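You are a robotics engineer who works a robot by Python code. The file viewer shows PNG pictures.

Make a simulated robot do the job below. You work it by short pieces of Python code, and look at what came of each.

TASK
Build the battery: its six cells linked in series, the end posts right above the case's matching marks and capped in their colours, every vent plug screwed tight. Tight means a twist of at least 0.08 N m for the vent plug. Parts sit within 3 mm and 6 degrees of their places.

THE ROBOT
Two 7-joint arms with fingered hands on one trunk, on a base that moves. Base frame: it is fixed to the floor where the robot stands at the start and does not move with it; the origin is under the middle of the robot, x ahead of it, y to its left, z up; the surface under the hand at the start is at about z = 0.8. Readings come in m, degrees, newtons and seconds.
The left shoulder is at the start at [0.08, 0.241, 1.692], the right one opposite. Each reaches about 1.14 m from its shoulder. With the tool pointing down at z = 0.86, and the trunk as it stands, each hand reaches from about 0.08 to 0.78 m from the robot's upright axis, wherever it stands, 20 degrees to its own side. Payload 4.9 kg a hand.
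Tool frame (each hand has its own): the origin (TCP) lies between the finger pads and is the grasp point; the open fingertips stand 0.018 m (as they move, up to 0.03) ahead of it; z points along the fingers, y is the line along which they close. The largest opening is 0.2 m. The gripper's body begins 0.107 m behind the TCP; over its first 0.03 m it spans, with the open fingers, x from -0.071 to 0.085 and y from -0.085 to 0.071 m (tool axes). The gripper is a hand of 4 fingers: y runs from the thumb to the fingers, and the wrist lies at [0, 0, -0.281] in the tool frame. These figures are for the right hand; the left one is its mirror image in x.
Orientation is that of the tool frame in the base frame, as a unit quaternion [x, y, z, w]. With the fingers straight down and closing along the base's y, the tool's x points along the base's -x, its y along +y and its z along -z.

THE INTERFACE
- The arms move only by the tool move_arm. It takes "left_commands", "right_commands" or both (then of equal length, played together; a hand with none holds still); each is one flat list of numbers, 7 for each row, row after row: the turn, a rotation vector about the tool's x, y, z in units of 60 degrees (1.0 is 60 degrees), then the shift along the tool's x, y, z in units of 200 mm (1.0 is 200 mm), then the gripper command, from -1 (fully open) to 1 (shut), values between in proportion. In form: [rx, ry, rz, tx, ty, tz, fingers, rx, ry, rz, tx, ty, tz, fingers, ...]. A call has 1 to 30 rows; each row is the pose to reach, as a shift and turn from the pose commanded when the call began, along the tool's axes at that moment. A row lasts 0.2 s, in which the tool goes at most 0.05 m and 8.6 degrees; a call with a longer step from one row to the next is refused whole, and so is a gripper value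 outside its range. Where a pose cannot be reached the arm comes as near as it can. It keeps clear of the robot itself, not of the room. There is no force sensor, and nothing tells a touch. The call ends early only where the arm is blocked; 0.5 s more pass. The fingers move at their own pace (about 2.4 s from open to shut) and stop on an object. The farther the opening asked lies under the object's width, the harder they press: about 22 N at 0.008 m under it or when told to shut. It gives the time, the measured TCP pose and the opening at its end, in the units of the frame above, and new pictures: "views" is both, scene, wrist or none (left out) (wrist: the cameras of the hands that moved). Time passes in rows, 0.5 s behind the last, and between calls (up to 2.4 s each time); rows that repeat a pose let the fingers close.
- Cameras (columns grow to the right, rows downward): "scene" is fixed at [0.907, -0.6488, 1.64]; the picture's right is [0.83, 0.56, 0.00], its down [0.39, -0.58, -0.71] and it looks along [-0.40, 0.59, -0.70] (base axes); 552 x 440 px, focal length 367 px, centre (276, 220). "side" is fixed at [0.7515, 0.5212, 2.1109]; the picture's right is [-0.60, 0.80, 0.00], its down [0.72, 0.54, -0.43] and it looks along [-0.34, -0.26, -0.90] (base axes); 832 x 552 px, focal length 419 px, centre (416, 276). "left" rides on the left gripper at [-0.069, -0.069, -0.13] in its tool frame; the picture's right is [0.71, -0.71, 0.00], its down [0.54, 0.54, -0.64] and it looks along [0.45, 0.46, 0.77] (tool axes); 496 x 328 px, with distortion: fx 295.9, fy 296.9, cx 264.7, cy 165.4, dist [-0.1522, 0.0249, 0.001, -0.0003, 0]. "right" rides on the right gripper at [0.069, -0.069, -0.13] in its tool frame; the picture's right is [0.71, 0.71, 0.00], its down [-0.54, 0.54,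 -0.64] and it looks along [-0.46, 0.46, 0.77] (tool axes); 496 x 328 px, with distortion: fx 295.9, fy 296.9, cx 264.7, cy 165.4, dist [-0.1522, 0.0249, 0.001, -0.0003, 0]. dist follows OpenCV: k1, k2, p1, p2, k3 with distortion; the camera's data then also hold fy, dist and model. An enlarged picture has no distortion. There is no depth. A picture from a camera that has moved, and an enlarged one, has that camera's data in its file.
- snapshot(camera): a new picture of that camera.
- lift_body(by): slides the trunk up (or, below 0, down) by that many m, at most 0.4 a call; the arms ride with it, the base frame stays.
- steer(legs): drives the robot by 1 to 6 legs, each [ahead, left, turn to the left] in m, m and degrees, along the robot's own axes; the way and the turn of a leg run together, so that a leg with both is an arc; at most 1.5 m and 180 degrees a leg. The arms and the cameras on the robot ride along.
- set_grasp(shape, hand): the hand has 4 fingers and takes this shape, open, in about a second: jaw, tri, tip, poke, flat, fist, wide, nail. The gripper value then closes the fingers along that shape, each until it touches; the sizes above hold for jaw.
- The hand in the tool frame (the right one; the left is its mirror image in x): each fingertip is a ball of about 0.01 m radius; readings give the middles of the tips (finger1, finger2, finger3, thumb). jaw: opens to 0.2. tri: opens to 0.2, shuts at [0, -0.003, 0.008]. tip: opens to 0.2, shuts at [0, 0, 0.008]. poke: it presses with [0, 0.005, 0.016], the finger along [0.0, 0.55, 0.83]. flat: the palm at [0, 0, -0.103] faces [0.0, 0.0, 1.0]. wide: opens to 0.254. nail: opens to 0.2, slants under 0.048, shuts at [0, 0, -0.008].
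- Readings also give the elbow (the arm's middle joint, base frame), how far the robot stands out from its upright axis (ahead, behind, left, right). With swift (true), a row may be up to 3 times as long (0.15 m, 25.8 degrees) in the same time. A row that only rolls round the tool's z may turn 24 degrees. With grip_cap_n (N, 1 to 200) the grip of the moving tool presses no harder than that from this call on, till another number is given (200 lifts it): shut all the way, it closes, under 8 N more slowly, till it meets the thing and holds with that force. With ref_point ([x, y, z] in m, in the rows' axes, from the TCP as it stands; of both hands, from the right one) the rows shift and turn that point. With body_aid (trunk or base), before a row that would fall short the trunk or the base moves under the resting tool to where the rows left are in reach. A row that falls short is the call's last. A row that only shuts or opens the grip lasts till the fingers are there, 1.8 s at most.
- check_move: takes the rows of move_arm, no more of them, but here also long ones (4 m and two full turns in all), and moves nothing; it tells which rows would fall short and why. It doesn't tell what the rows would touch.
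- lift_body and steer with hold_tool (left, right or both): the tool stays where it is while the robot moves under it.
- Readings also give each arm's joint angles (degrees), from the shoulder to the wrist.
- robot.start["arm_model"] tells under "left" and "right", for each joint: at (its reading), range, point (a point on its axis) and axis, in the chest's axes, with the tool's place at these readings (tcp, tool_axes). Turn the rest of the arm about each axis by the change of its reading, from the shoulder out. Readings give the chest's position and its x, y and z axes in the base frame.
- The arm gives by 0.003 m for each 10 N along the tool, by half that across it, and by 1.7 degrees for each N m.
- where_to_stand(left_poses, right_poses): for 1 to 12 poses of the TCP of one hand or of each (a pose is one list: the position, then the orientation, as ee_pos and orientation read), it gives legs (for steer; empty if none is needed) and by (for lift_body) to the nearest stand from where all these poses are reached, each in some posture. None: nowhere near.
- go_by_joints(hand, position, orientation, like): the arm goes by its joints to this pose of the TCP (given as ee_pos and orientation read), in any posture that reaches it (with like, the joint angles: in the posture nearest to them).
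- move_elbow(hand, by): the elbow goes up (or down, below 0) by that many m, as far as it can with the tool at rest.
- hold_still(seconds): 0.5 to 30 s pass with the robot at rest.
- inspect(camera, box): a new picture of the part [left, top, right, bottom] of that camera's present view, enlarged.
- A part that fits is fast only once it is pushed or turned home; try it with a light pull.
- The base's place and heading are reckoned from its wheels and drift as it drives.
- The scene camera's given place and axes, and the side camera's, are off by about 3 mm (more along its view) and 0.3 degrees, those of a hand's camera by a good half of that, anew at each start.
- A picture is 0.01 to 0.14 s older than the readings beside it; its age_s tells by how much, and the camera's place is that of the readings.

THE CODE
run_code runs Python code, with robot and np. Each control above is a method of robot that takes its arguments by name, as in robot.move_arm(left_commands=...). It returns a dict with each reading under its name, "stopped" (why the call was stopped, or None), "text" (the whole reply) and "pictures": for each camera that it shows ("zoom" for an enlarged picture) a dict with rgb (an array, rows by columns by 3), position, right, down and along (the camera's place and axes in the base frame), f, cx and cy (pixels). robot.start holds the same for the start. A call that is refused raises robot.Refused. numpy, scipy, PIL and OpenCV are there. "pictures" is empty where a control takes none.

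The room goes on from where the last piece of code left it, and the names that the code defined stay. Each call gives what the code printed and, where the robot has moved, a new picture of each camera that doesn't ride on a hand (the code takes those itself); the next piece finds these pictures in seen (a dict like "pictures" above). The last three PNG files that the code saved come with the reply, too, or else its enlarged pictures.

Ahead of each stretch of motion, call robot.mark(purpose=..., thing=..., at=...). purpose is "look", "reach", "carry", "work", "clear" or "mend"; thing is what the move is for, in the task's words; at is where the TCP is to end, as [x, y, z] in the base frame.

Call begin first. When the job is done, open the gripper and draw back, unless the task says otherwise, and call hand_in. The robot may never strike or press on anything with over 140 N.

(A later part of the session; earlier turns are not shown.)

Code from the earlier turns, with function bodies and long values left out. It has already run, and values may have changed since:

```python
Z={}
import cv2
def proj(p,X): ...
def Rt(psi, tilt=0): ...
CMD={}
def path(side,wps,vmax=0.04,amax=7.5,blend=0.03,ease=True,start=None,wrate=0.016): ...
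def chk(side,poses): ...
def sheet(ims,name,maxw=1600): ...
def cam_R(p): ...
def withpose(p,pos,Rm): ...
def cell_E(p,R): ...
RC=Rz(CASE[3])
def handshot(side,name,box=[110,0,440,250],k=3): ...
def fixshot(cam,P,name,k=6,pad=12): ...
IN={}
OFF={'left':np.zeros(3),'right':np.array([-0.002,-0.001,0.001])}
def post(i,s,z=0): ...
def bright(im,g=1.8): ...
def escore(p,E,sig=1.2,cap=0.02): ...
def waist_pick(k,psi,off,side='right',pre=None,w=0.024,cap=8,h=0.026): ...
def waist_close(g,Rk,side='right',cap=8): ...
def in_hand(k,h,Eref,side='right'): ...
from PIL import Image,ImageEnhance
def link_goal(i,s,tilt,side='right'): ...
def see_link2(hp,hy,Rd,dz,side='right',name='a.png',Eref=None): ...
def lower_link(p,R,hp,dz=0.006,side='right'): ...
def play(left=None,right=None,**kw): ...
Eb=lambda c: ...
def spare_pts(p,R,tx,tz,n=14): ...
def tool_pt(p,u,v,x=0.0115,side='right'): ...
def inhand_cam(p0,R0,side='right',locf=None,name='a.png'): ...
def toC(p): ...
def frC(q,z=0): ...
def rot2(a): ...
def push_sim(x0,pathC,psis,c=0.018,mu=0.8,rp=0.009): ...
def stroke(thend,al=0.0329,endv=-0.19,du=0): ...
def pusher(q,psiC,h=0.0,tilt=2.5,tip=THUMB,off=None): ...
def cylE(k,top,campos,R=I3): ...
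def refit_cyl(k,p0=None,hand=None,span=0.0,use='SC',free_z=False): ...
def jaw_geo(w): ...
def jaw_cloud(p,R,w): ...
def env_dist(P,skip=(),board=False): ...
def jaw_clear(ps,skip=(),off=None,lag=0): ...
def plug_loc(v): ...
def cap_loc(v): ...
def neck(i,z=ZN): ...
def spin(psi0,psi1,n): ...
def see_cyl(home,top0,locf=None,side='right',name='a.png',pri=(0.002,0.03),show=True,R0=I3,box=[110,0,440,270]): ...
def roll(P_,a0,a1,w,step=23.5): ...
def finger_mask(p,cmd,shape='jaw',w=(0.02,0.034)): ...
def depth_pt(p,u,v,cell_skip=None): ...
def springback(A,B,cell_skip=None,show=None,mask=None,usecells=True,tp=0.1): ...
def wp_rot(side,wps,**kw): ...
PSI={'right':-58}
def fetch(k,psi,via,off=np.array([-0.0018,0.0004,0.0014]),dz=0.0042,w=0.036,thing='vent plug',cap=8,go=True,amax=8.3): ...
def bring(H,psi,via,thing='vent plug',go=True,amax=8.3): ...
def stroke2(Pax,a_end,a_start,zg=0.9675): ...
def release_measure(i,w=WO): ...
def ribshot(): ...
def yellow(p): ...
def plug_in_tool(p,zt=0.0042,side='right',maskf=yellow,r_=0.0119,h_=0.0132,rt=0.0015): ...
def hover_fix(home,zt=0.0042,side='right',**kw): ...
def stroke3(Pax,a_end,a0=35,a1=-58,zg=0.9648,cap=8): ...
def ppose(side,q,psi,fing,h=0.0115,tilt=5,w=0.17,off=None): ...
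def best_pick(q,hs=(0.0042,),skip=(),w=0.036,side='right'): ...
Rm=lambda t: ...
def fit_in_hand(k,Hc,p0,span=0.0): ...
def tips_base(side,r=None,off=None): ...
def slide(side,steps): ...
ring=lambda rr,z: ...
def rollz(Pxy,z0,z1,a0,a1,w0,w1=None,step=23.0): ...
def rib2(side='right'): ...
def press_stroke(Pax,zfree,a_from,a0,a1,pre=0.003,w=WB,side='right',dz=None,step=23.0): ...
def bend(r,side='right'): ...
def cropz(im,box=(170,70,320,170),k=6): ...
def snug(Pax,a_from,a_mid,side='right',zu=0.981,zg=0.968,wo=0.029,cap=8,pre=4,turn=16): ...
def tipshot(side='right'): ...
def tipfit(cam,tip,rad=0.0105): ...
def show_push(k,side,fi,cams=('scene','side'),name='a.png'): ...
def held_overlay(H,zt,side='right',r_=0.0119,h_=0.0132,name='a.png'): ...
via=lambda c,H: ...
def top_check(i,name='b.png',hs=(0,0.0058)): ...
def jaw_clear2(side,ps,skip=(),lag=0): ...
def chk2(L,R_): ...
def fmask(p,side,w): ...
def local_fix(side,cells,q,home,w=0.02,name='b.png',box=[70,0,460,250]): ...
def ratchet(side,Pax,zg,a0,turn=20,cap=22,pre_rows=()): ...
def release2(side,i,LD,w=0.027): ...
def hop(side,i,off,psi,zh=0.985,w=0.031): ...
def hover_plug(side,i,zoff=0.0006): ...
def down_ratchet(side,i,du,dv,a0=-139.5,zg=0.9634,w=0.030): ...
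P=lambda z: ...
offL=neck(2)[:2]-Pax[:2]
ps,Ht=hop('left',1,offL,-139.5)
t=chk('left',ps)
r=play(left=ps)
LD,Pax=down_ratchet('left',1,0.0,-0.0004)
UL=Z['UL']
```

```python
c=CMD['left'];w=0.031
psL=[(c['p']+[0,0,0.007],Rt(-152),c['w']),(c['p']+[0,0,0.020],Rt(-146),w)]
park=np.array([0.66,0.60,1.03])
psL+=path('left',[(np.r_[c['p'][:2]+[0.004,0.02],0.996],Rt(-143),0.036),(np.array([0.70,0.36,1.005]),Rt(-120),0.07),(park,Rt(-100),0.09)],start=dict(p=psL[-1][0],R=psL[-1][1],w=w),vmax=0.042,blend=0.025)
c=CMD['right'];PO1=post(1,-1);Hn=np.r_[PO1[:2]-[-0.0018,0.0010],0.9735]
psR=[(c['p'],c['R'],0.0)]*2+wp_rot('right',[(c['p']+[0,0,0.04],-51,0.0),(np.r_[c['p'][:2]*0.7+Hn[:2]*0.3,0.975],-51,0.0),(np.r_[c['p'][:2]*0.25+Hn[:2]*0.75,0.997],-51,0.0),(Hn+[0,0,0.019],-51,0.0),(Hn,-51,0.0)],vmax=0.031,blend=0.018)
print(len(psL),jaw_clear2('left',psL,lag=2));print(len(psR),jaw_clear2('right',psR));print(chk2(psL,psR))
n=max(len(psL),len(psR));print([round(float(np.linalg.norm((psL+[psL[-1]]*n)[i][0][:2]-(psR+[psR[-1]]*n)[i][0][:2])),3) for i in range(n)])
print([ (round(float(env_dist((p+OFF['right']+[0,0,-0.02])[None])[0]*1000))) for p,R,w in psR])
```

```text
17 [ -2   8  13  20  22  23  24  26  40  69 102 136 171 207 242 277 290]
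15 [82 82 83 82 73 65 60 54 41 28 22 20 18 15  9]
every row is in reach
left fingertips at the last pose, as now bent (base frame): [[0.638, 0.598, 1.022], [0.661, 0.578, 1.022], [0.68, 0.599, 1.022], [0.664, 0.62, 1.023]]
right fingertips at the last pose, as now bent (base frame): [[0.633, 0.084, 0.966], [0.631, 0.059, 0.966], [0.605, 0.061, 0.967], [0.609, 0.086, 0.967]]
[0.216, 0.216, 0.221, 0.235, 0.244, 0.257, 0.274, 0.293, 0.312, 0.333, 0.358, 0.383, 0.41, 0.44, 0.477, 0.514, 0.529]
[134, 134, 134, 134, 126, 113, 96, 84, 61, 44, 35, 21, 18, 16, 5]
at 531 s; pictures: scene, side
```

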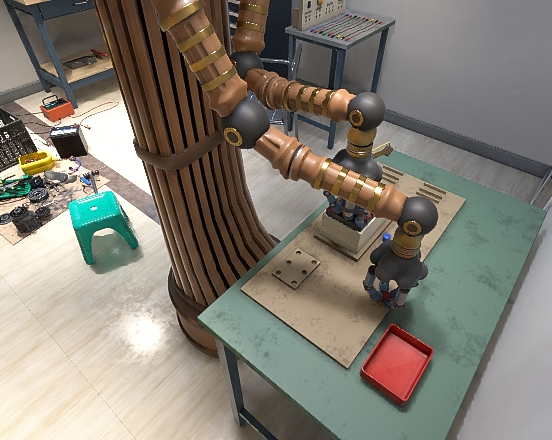

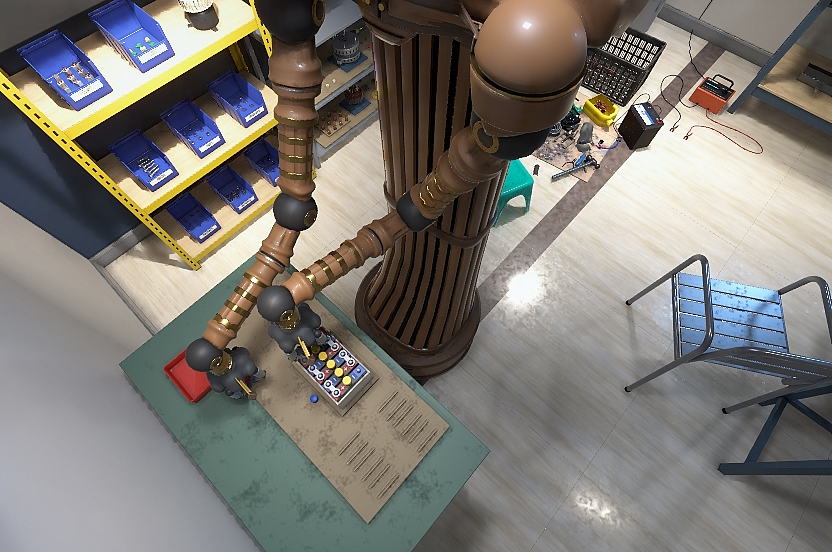

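```python
robot.mark(purpose='carry',thing='red cap',at=Hn.tolist())
r=play(left=psL,right=psR);PSI['left']=-100;print(r['right_fingertips'],r['left_elbow'])
H=handshot('right','Hv',box=[170,40,370,220],k=4);held_overlay(H,0.0,r_=0.011,h_=0.020,name='a.png')
Pw,pc=local_fix('right',[1,2,3],[0,0,0.020],post(1,-1,0.0169),w=0.018)
C2=fixshot('scene',[PO1+[-0.02,-0.02,0],PO1+[0.02,0.02,0.04],PO1+[0.02,-0.02,0]],'Cv2',pad=10)
def crop_at(Pic,P,name,k=4,h=(100,80,90),g=1.5,pts=()):
    u0=proj(Pic,np.array(P)[None])[0].astype(int);x0,y0=max(0,u0[0]-h[0]),max(0,u0[1]-h[1]);im=np.asarray(Pic['rgb']).astype(np.uint8)[y0:u0[1]+h[2],x0:u0[0]+h[0]]
    im=np.asarray(bright(cv2.resize(im,None,fx=k,fy=k,interpolation=cv2.INTER_CUBIC),g)).copy()
    for Q,col in pts:
        for u in proj(Pic,Q):cv2.circle(im,(int((u[0]-x0)*k+k/2-0.5),int((u[1]-y0)*k+k/2-0.5)),1,col,-1)
    if name:Image.fromarray(im).save(name)
    return im
th=np.linspace(0,2*np.pi,50);ringp=lambda c_,r_:np.array(c_)+r_*np.c_[np.cos(th),np.sin(th),0*th]
crop_at(C2,PO1+[0,0,0.02],'c.png',pts=[(ringp(PO1+[0,0,0.002],0.0062),(0,255,0)),(ringp(Pw,0.011),(255,0,255))])
```

```text
t=536.0 left rows=17 pos=[0.6606 0.5992 1.0313] err_mm=[ 0.6 -0.8  1.3] rot_err=[0.26 0.32 0.02] w=0.0891 j=[-34.2, 20.9, 81.2, 108.5, -22.3, -110.3, -154.3]
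t=536.0 right rows=17 pos=[0.6208 0.0722 0.9729] err_mm=[ 0.8 -0.7 -0.6] rot_err=[ 0.03  0.25 -0.36] w=0.0187 j=[-35.7, -3.0, 5.3, 110.3, 0.4, -107.3, 81.6]
[[0.0159, -0.0007, 0.007], [-0.0001, 0.0185, 0.0086], [-0.0191, 0.0001, 0.0066], [0.0002, -0.0187, 0.0073]] [0.411, 0.284, 1.2062]
d [-1.3 -1.  -0.3] [-0.12  0.04  0.21] inl 0.28 point vs home [-0.6 -1.6  4.7]
at 536 s; pictures: scene, side, a.png, b.png, c.png
```

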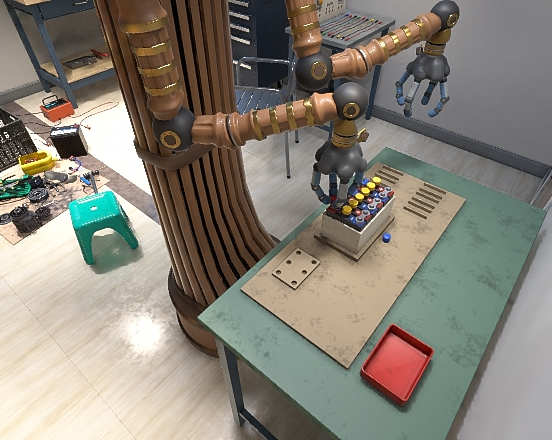

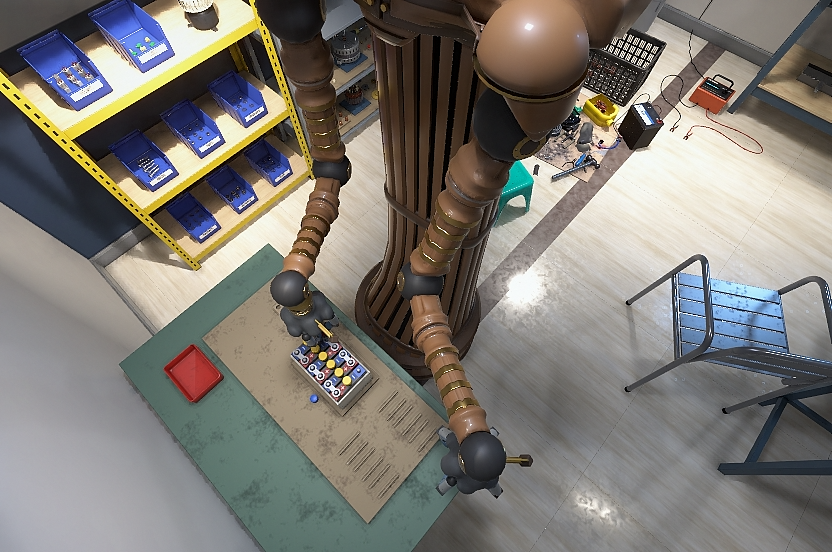

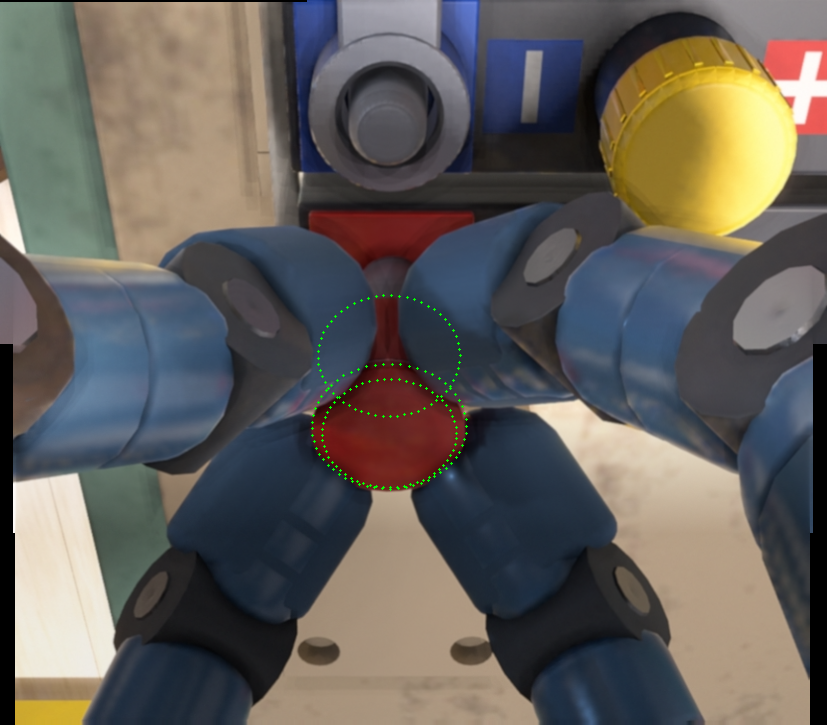

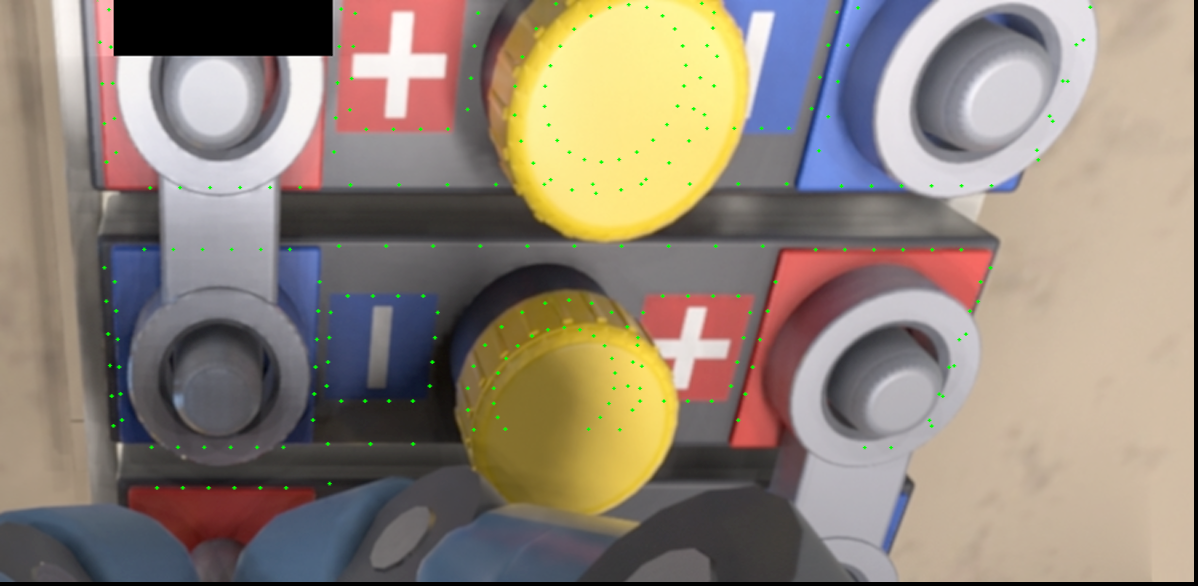

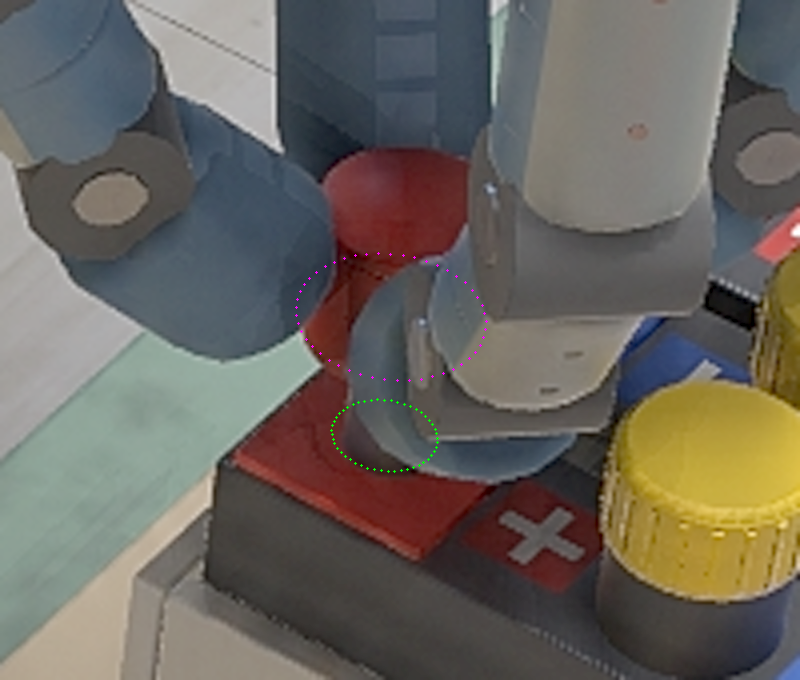

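```python
H6=handshot('right','H6',box=[225,80,310,175],k=6);cam=withpose(H6,pc['position'],cam_R(pc))
im=np.asarray(bright(cv2.resize(np.asarray(H6['rgb']).astype(np.uint8),None,fx=2,fy=2,interpolation=cv2.INTER_CUBIC),2.0)).copy()
E1=cell_E(*IN[1])[:,:3]
for Q,col in((E1,(0,255,0)),(ringp(PO1+[0,0,0.002],0.0057),(0,255,255)),(ringp(Pw,0.011),(255,0,255)),(ringp(Pw+[0,0,0.018],0.011),(255,255,0))):
    for u in proj(cam,Q):cv2.circle(im,(int(u[0]*2+0.5),int(u[1]*2+0.5)),2,col,-1)
Image.fromarray(im).save('a.png')
```

```text
at 536 s; pictures: a.png
```

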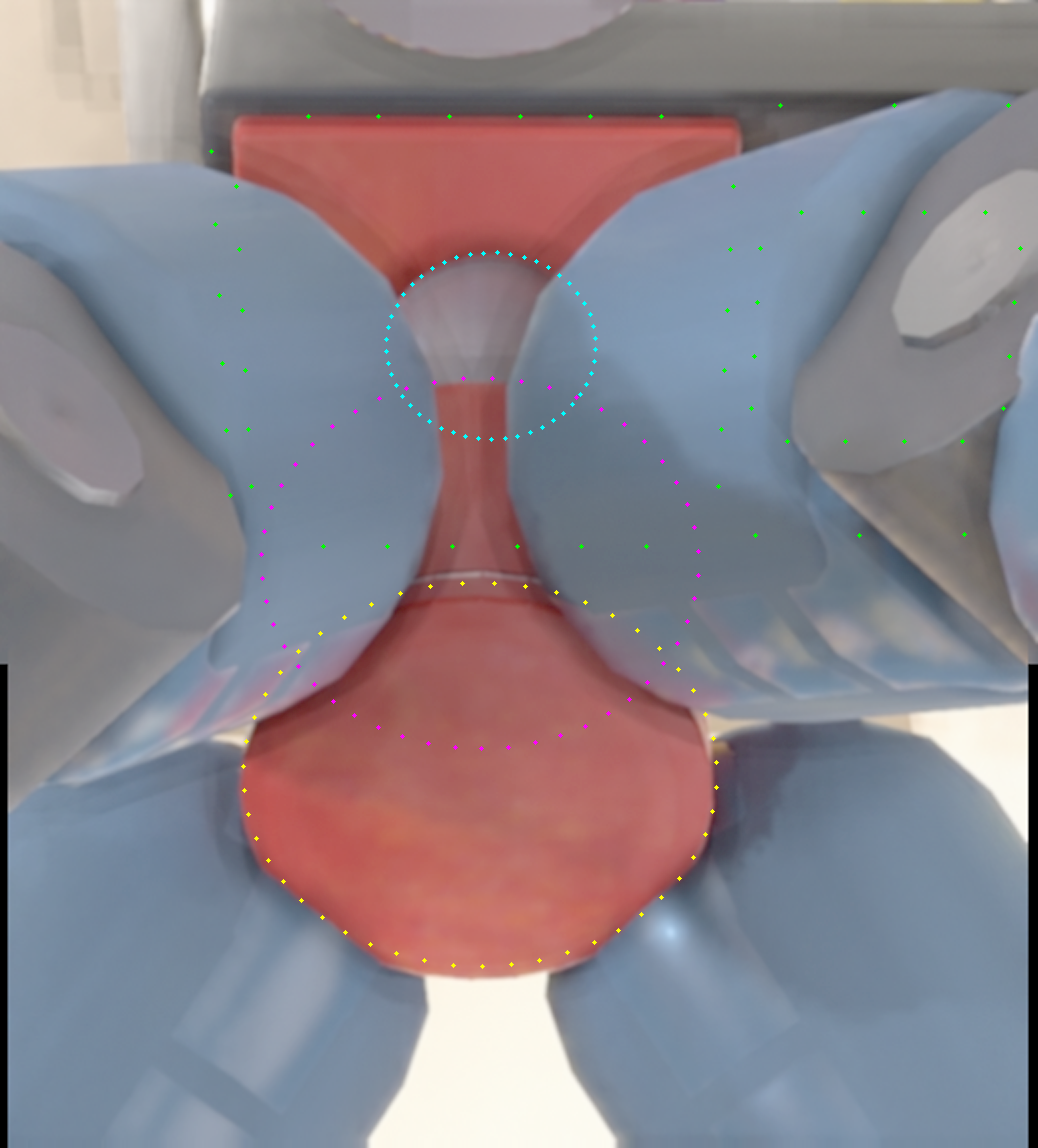

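```python
c=CMD['right'];Pc_=c['p']+RC.apply([0.0005,0.0015,0]);P=lambda z:np.r_[Pc_[:2],z]
robot.mark(purpose='carry',thing='red cap',at=P(0.952).tolist())
r=play(right=[(P(z),Rt(-51),0.0) for z in(0.972,0.968,0.9635)])
ez=r['right_ee_pos'][2]-0.9635;print('give',ez)
def capshot(side='right',box=[225,80,310,175]):
    return bright(np.asarray(handshot(side,'H6',box=box,k=6)['rgb']).astype(np.uint8),2.0)
cs=[capshot()]
if ez<0.002:
    r=play(right=[(P(z),Rt(-51),0.0) for z in(0.959,0.955,0.9525)]);cs.append(capshot());print(r['right_fingertips'])
Pw,pc=local_fix('right',[1,2,3],[0,0,0.020],post(1,-1,0.0019),w=0.018)
C2=fixshot('scene',[PO1+[-0.02,-0.02,0],PO1+[0.02,0.02,0.04],PO1+[0.02,-0.02,0]],'Cv2',pad=10)
crop_at(C2,PO1+[0,0,0.015],'c.png',pts=[(ringp(PO1+[0,0,0.002],0.011),(0,255,0)),(ringp(PO1+[0,0,0.020],0.011),(0,255,255))])
sheet(cs,'a.png')
```

```text
t=537.1 right rows=3 pos=[0.6207 0.0733 0.9644] err_mm=[ 0.  -1.   0.9] rot_err=[ 0.03  0.25 -0.36] w=0.0195 j=[-35.6, -3.1, 5.2, 109.1, 0.4, -105.9, 81.6]
give 0.0009000000000000119
t=538.2 right rows=3 pos=[0.6204 0.0748 0.9548] err_mm=[-0.3  0.5  2.3] rot_err=[ 0.18 -0.18 -0.32] w=0.019 j=[-35.6, -3.4, 5.1, 108.2, 0.4, -104.3, 81.7]
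[[0.0163, -0.0012, 0.0082], [-0.0001, 0.0185, 0.0086], [-0.0191, 0.0001, 0.0066], [0.0002, -0.0187, 0.0073]]
d [ 0.6 -1.3  1.1] [ 0.01  0.03 -0.12] inl 0.26 point vs home [ 1.2  0.1 -0.1]
at 538 s; pictures: scene, side, b.png, c.png, a.png
```

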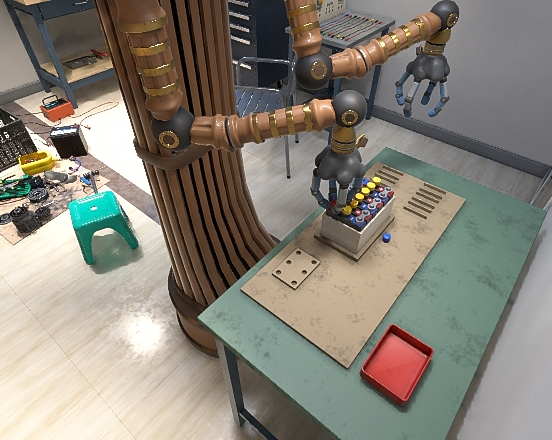

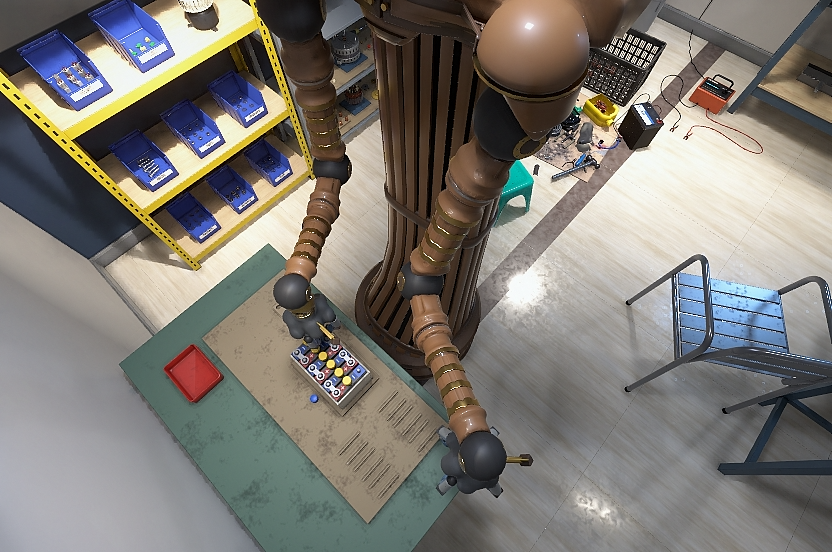

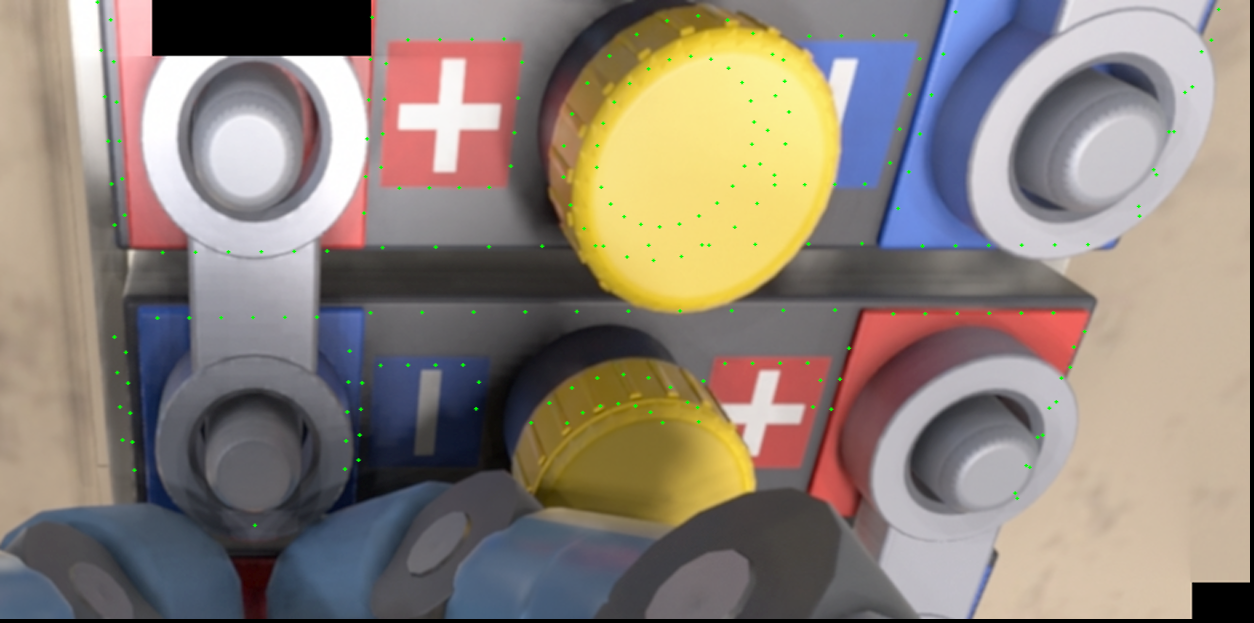

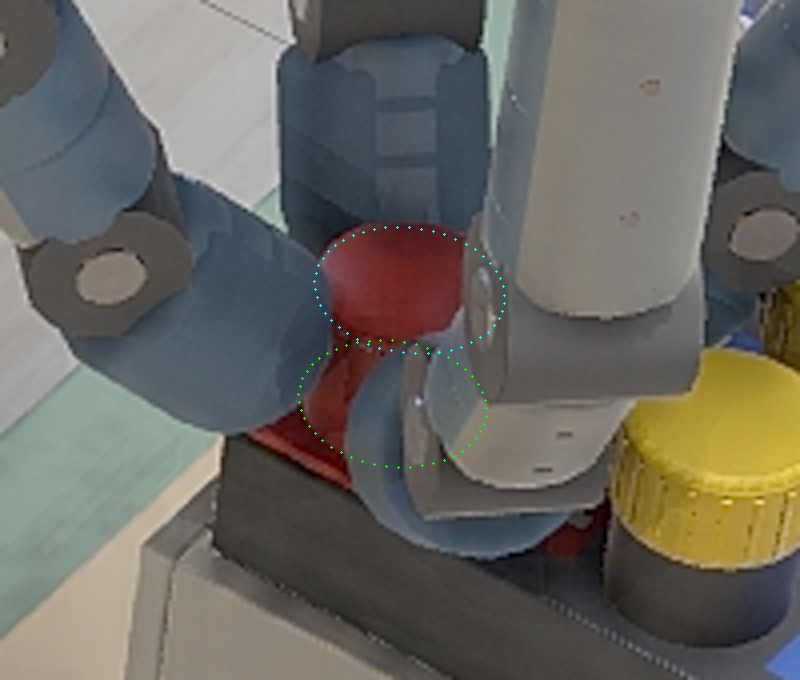

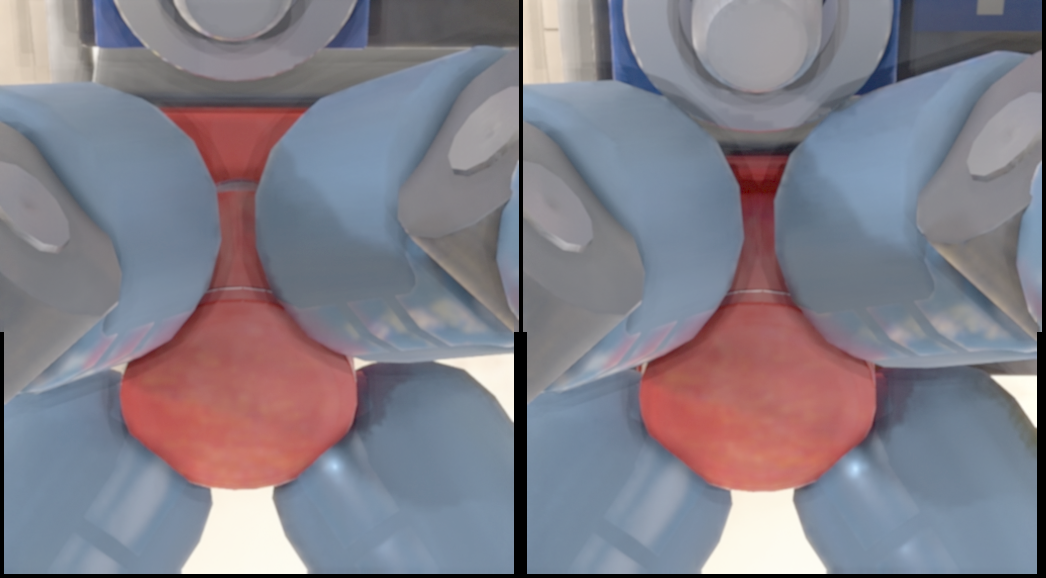

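```python
def capshot(side='right',box=[245,95,285,170]):
    return bright(cv2.resize(np.asarray(handshot(side,'H6',box=box,k=6)['rgb']).astype(np.uint8),None,fx=2,fy=2,interpolation=cv2.INTER_CUBIC),2.2)
def capscene(Pq):
    C2=fixshot('scene',[Pq+[-0.02,-0.02,0],Pq+[0.02,0.02,0.04],Pq+[0.02,-0.02,0]],'Cv2',pad=10)
    return crop_at(C2,Pq+[0,0,0.012],None,h=(55,55,55),pts=[(ringp(Pq+[0,0,0.002],0.011),(0,255,0)),(ringp(Pq+[0,0,0.020],0.011),(0,255,255))])
cs=[capshot()];sc=[capscene(PO1)]
robot.mark(purpose='work',thing='red cap',at=P(0.9482).tolist())
r=play(right=[(P(0.950),Rt(-51),0.0),(P(0.9482),Rt(-51),0.0)],grip_cap_n=12);cs.append(capshot());sc.append(capscene(PO1));print(r['right_fingertips'])
r=play(right=[(P(0.953),Rt(-51),0.0),(P(0.9565),Rt(-51),0.0)]);cs.append(capshot());sc.append(capscene(PO1));print(r['right_fingertips'])
sheet(cs,'a.png',1900);sheet(sc,'b.png',1900)
```

```text
t=539.1 right rows=2 pos=[0.6206 0.0747 0.9535] err_mm=[-0.1  0.4  5.3] rot_err=[ 0.45 -0.57 -0.21] w=0.0189 j=[-35.6, -3.6, 5.0, 108.1, 0.4, -103.7, 81.7]
[[0.0149, -0.0008, 0.007], [-0.0001, 0.0186, 0.007], [-0.0191, 0.0001, 0.0066], [0.0003, -0.016, 0.0067]]
t=540.0 right rows=2 pos=[0.6209 0.0748 0.9564] err_mm=[ 0.2  0.5 -0.1] rot_err=[ 0.11  0.04 -0.36] w=0.0189 j=[-35.5, -3.3, 5.0, 108.3, 0.3, -104.9, 81.8]
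[[0.0163, -0.0013, 0.0084], [-0.0001, 0.0186, 0.007], [-0.0191, 0.0001, 0.0066], [0.0003, -0.016, 0.0067]]
at 540 s; pictures: scene, side, b.png
```

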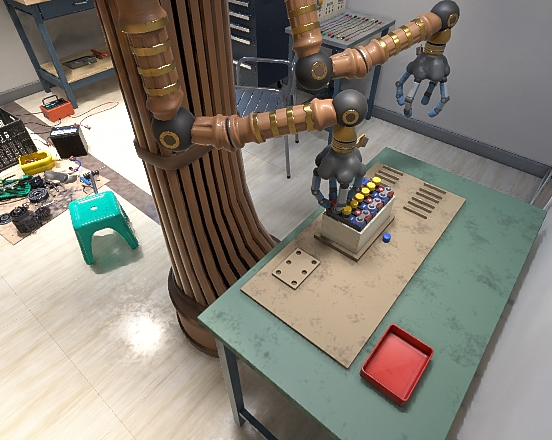

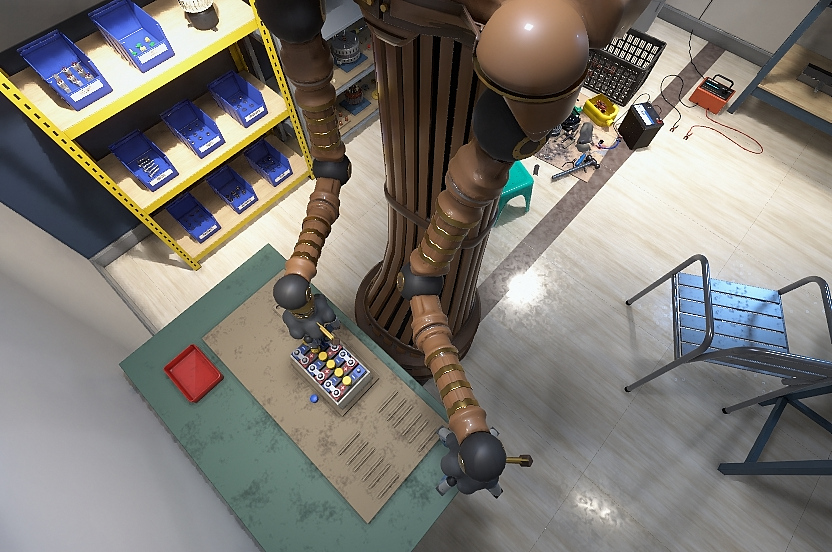

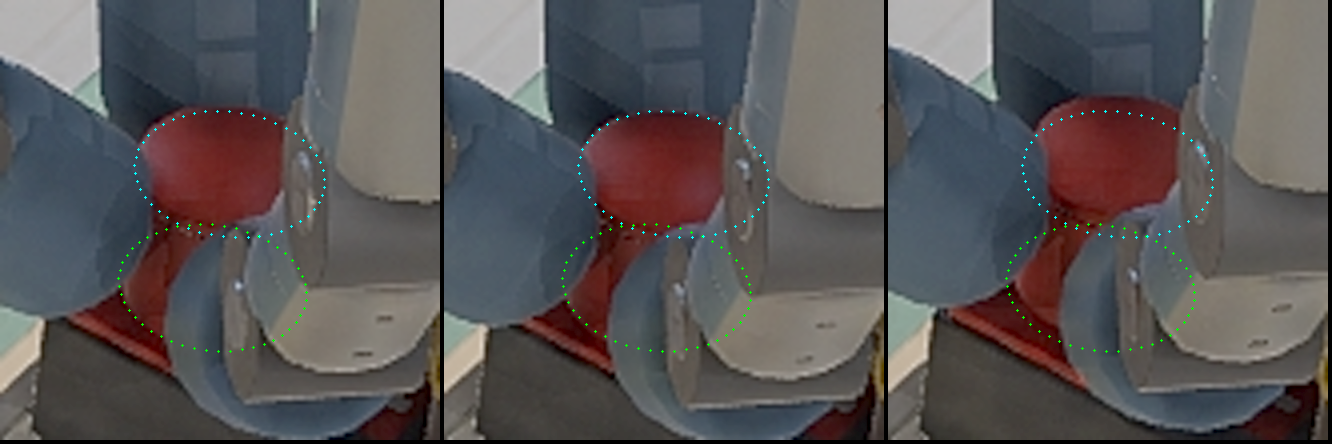

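```python
print([np.asarray(x).shape for x in cs])
sheet([cv2.resize(np.asarray(x)[:900,:480],None,fx=0.8,fy=0.8,interpolation=cv2.INTER_AREA) for x in cs],'a.png',1900)
sheet([cv2.resize(np.asarray(x)[240:440,0:260],None,fx=2.3,fy=2.3,interpolation=cv2.INTER_CUBIC) for x in sc],'b.png',1900)
```

```text
[(908, 994, 3), (908, 994, 3), (908, 994, 3)]
at 540 s; pictures: a.png, b.png
```

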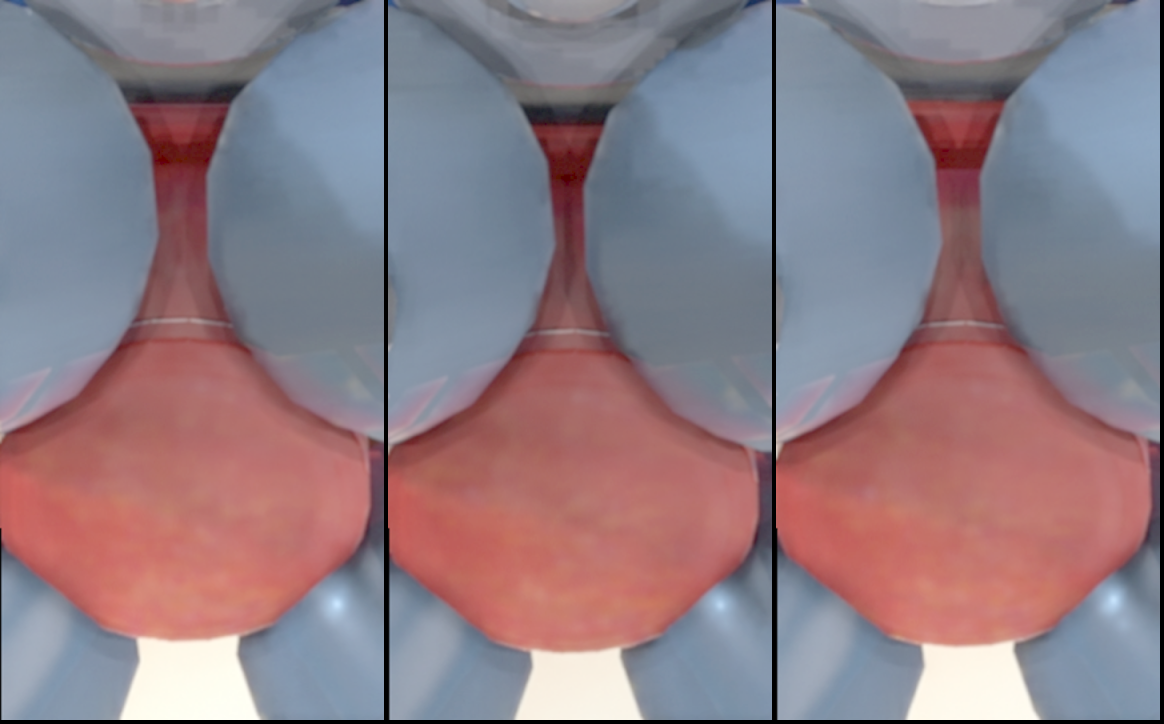

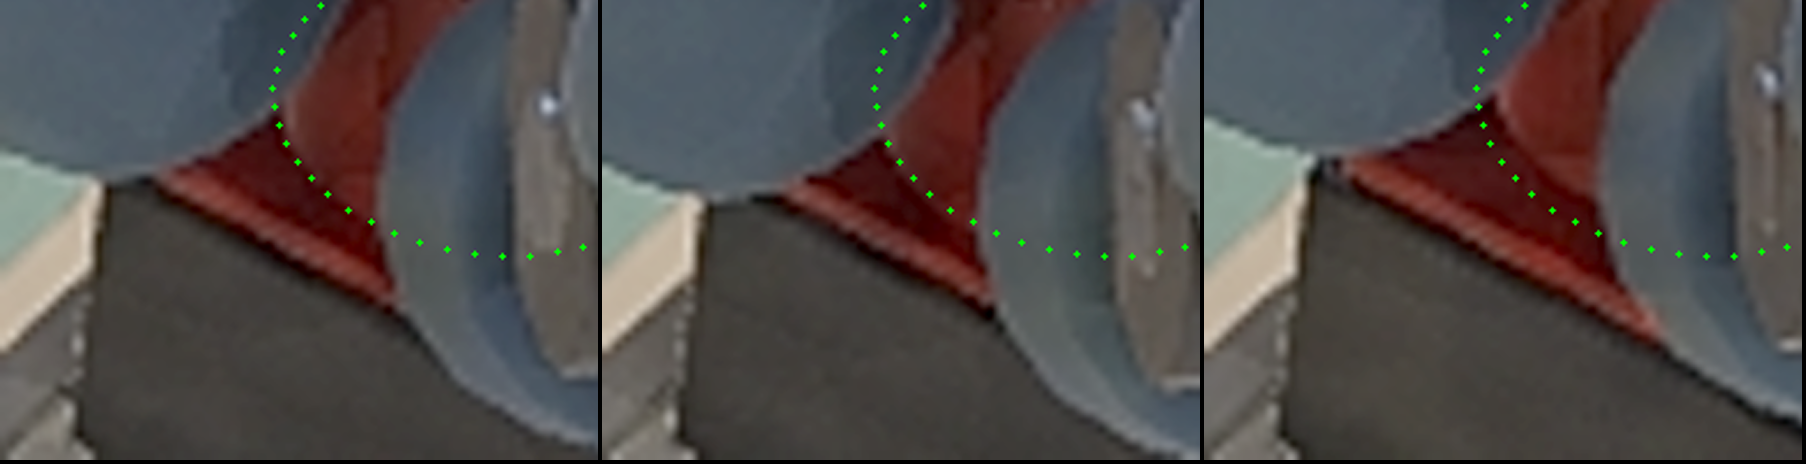

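```python
robot.mark(purpose='work',thing='red cap',at=P(0.9725).tolist())
r=play(right=[(P(z),Rt(-51),0.0) for z in(0.963,0.970,0.9725)]);print(r['right_fingertips'])
Pw,pc=local_fix('right',[1,2,3],[0,0,0.020],post(1,-1,0.0169),w=0.018)
def cap_close(pc,Pw,i,name='a.png',side='right'):
    H6=handshot(side,'H6',box=[225,80,310,175],k=6);cam=withpose(H6,pc['position'],cam_R(pc))
    im=np.asarray(bright(cv2.resize(np.asarray(H6['rgb']).astype(np.uint8),None,fx=2,fy=2,interpolation=cv2.INTER_CUBIC),2.0)).copy()
    for Q,col in((cell_E(*IN[i])[:,:3],(0,255,0)),(ringp(post(i,-1,0.002),0.0057),(0,255,255)),(ringp(Pw,0.011),(255,0,255)),(ringp(Pw+[0,0,0.018],0.011),(255,255,0))):
        for u in proj(cam,Q):cv2.circle(im,(int(u[0]*2+0.5),int(u[1]*2+0.5)),2,col,-1)
    Image.fromarray(im).save(name)
cap_close(pc,Pw,1)
```

```text
t=541.1 right rows=3 pos=[0.6221 0.0747 0.9721] err_mm=[ 1.4  0.4 -0.4] rot_err=[-0.04  0.11 -0.36] w=0.0189 j=[-35.4, -2.8, 4.9, 110.0, 0.3, -107.1, 81.7]
[[0.0163, -0.0013, 0.0084], [-0.0001, 0.0186, 0.007], [-0.0191, 0.0001, 0.0066], [0.0003, -0.016, 0.0067]]
d [-1.4 -0.5 -0. ] [-0.04  0.02  0.13] inl 0.33 point vs home [-0.3  0.5  3.9]
at 541 s; pictures: scene, side, b.png, a.png
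```

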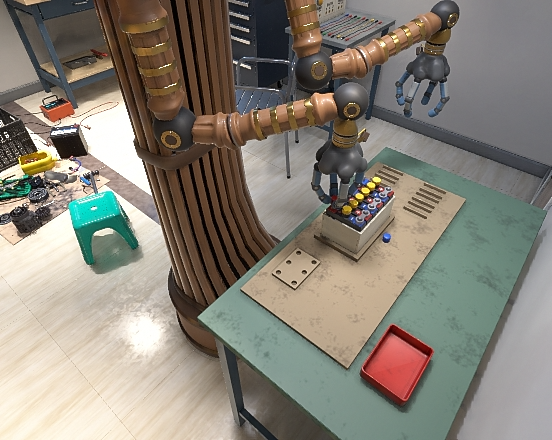

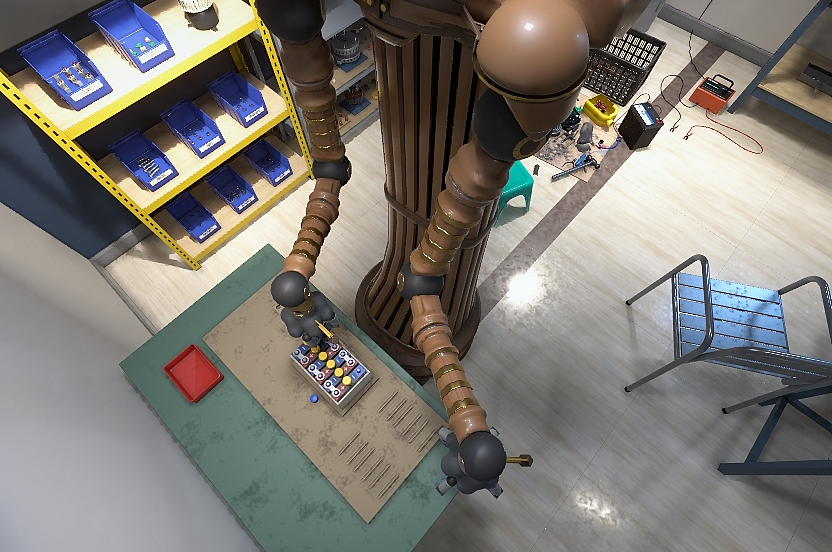

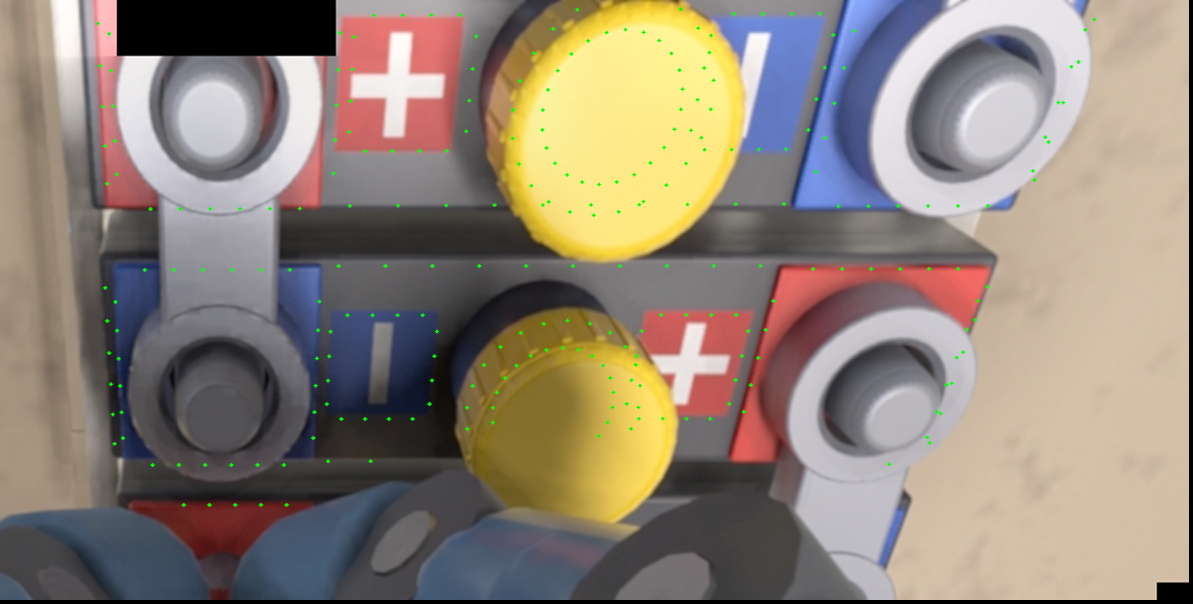

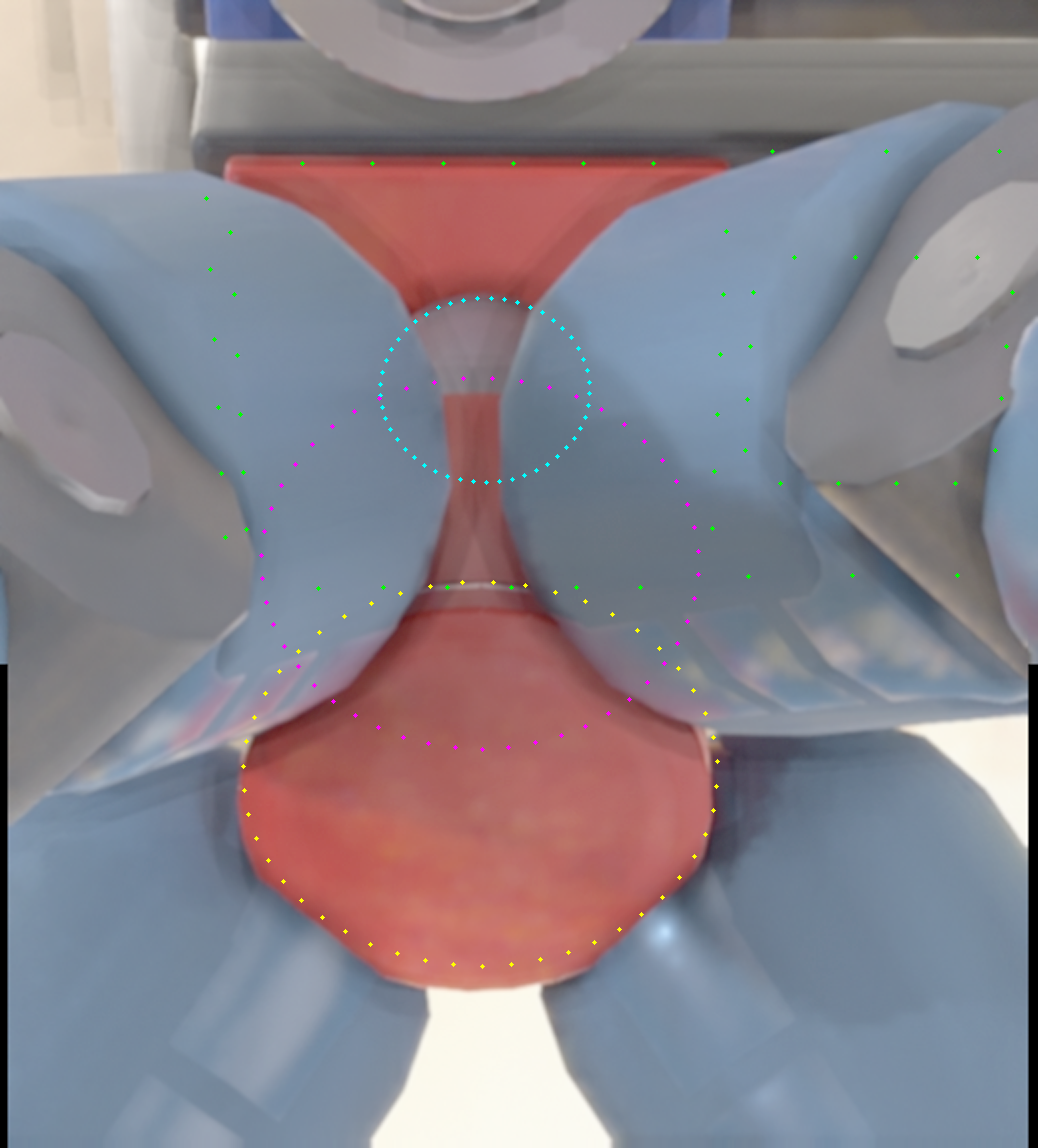

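```python
def capshot(side='right',box=[245,95,285,170]):
    im=np.asarray(handshot(side,'H6',box=box,k=6)['rgb']).astype(np.uint8)[:450,:240]
    return bright(cv2.resize(im,None,fx=1.6,fy=1.6,interpolation=cv2.INTER_CUBIC),2.2)
robot.mark(purpose='work',thing='red cap',at=P(0.942).tolist())
r=play(right=[(P(z),Rt(-51),0.0) for z in(0.969,0.963,0.957,0.952,0.947,0.943,0.942)],grip_cap_n=20);cs=[capshot()];sc=[capscene(PO1)];print(r['right_fingertips'])
r=play(right=[(P(z),Rt(-51),0.0) for z in(0.949,0.9555)]);cs.append(capshot());sc.append(capscene(PO1));print(r['right_fingertips'])
sheet(cs,'a.png',1900);sheet(sc,'b.png',1900)
```

```text
t=542.9 right rows=7 pos=[0.6211 0.0761 0.9516] err_mm=[0.4 1.8 9.6] rot_err=[ 0.67 -0.86  0.05] w=0.0185 j=[-35.2, -3.7, 4.7, 108.0, 0.5, -103.1, 81.3]
[[0.0149, -0.0014, 0.007], [-0.0007, 0.0168, 0.0068], [-0.0191, 0.0001, 0.0066], [0.0003, -0.016, 0.0067]]
t=543.8 right rows=2 pos=[0.6221 0.0736 0.9554] err_mm=[ 1.4 -0.7 -0.1] rot_err=[0.   0.   0.01] w=0.0184 j=[-35.1, -3.3, 4.6, 108.2, 0.3, -104.7, 81.5]
[[0.0149, -0.0014, 0.007], [-0.0007, 0.0168, 0.0068], [-0.0175, -0.0002, 0.0071], [0.0003, -0.016, 0.0067]]
at 544 s; pictures: scene, side, a.png, b.png
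```

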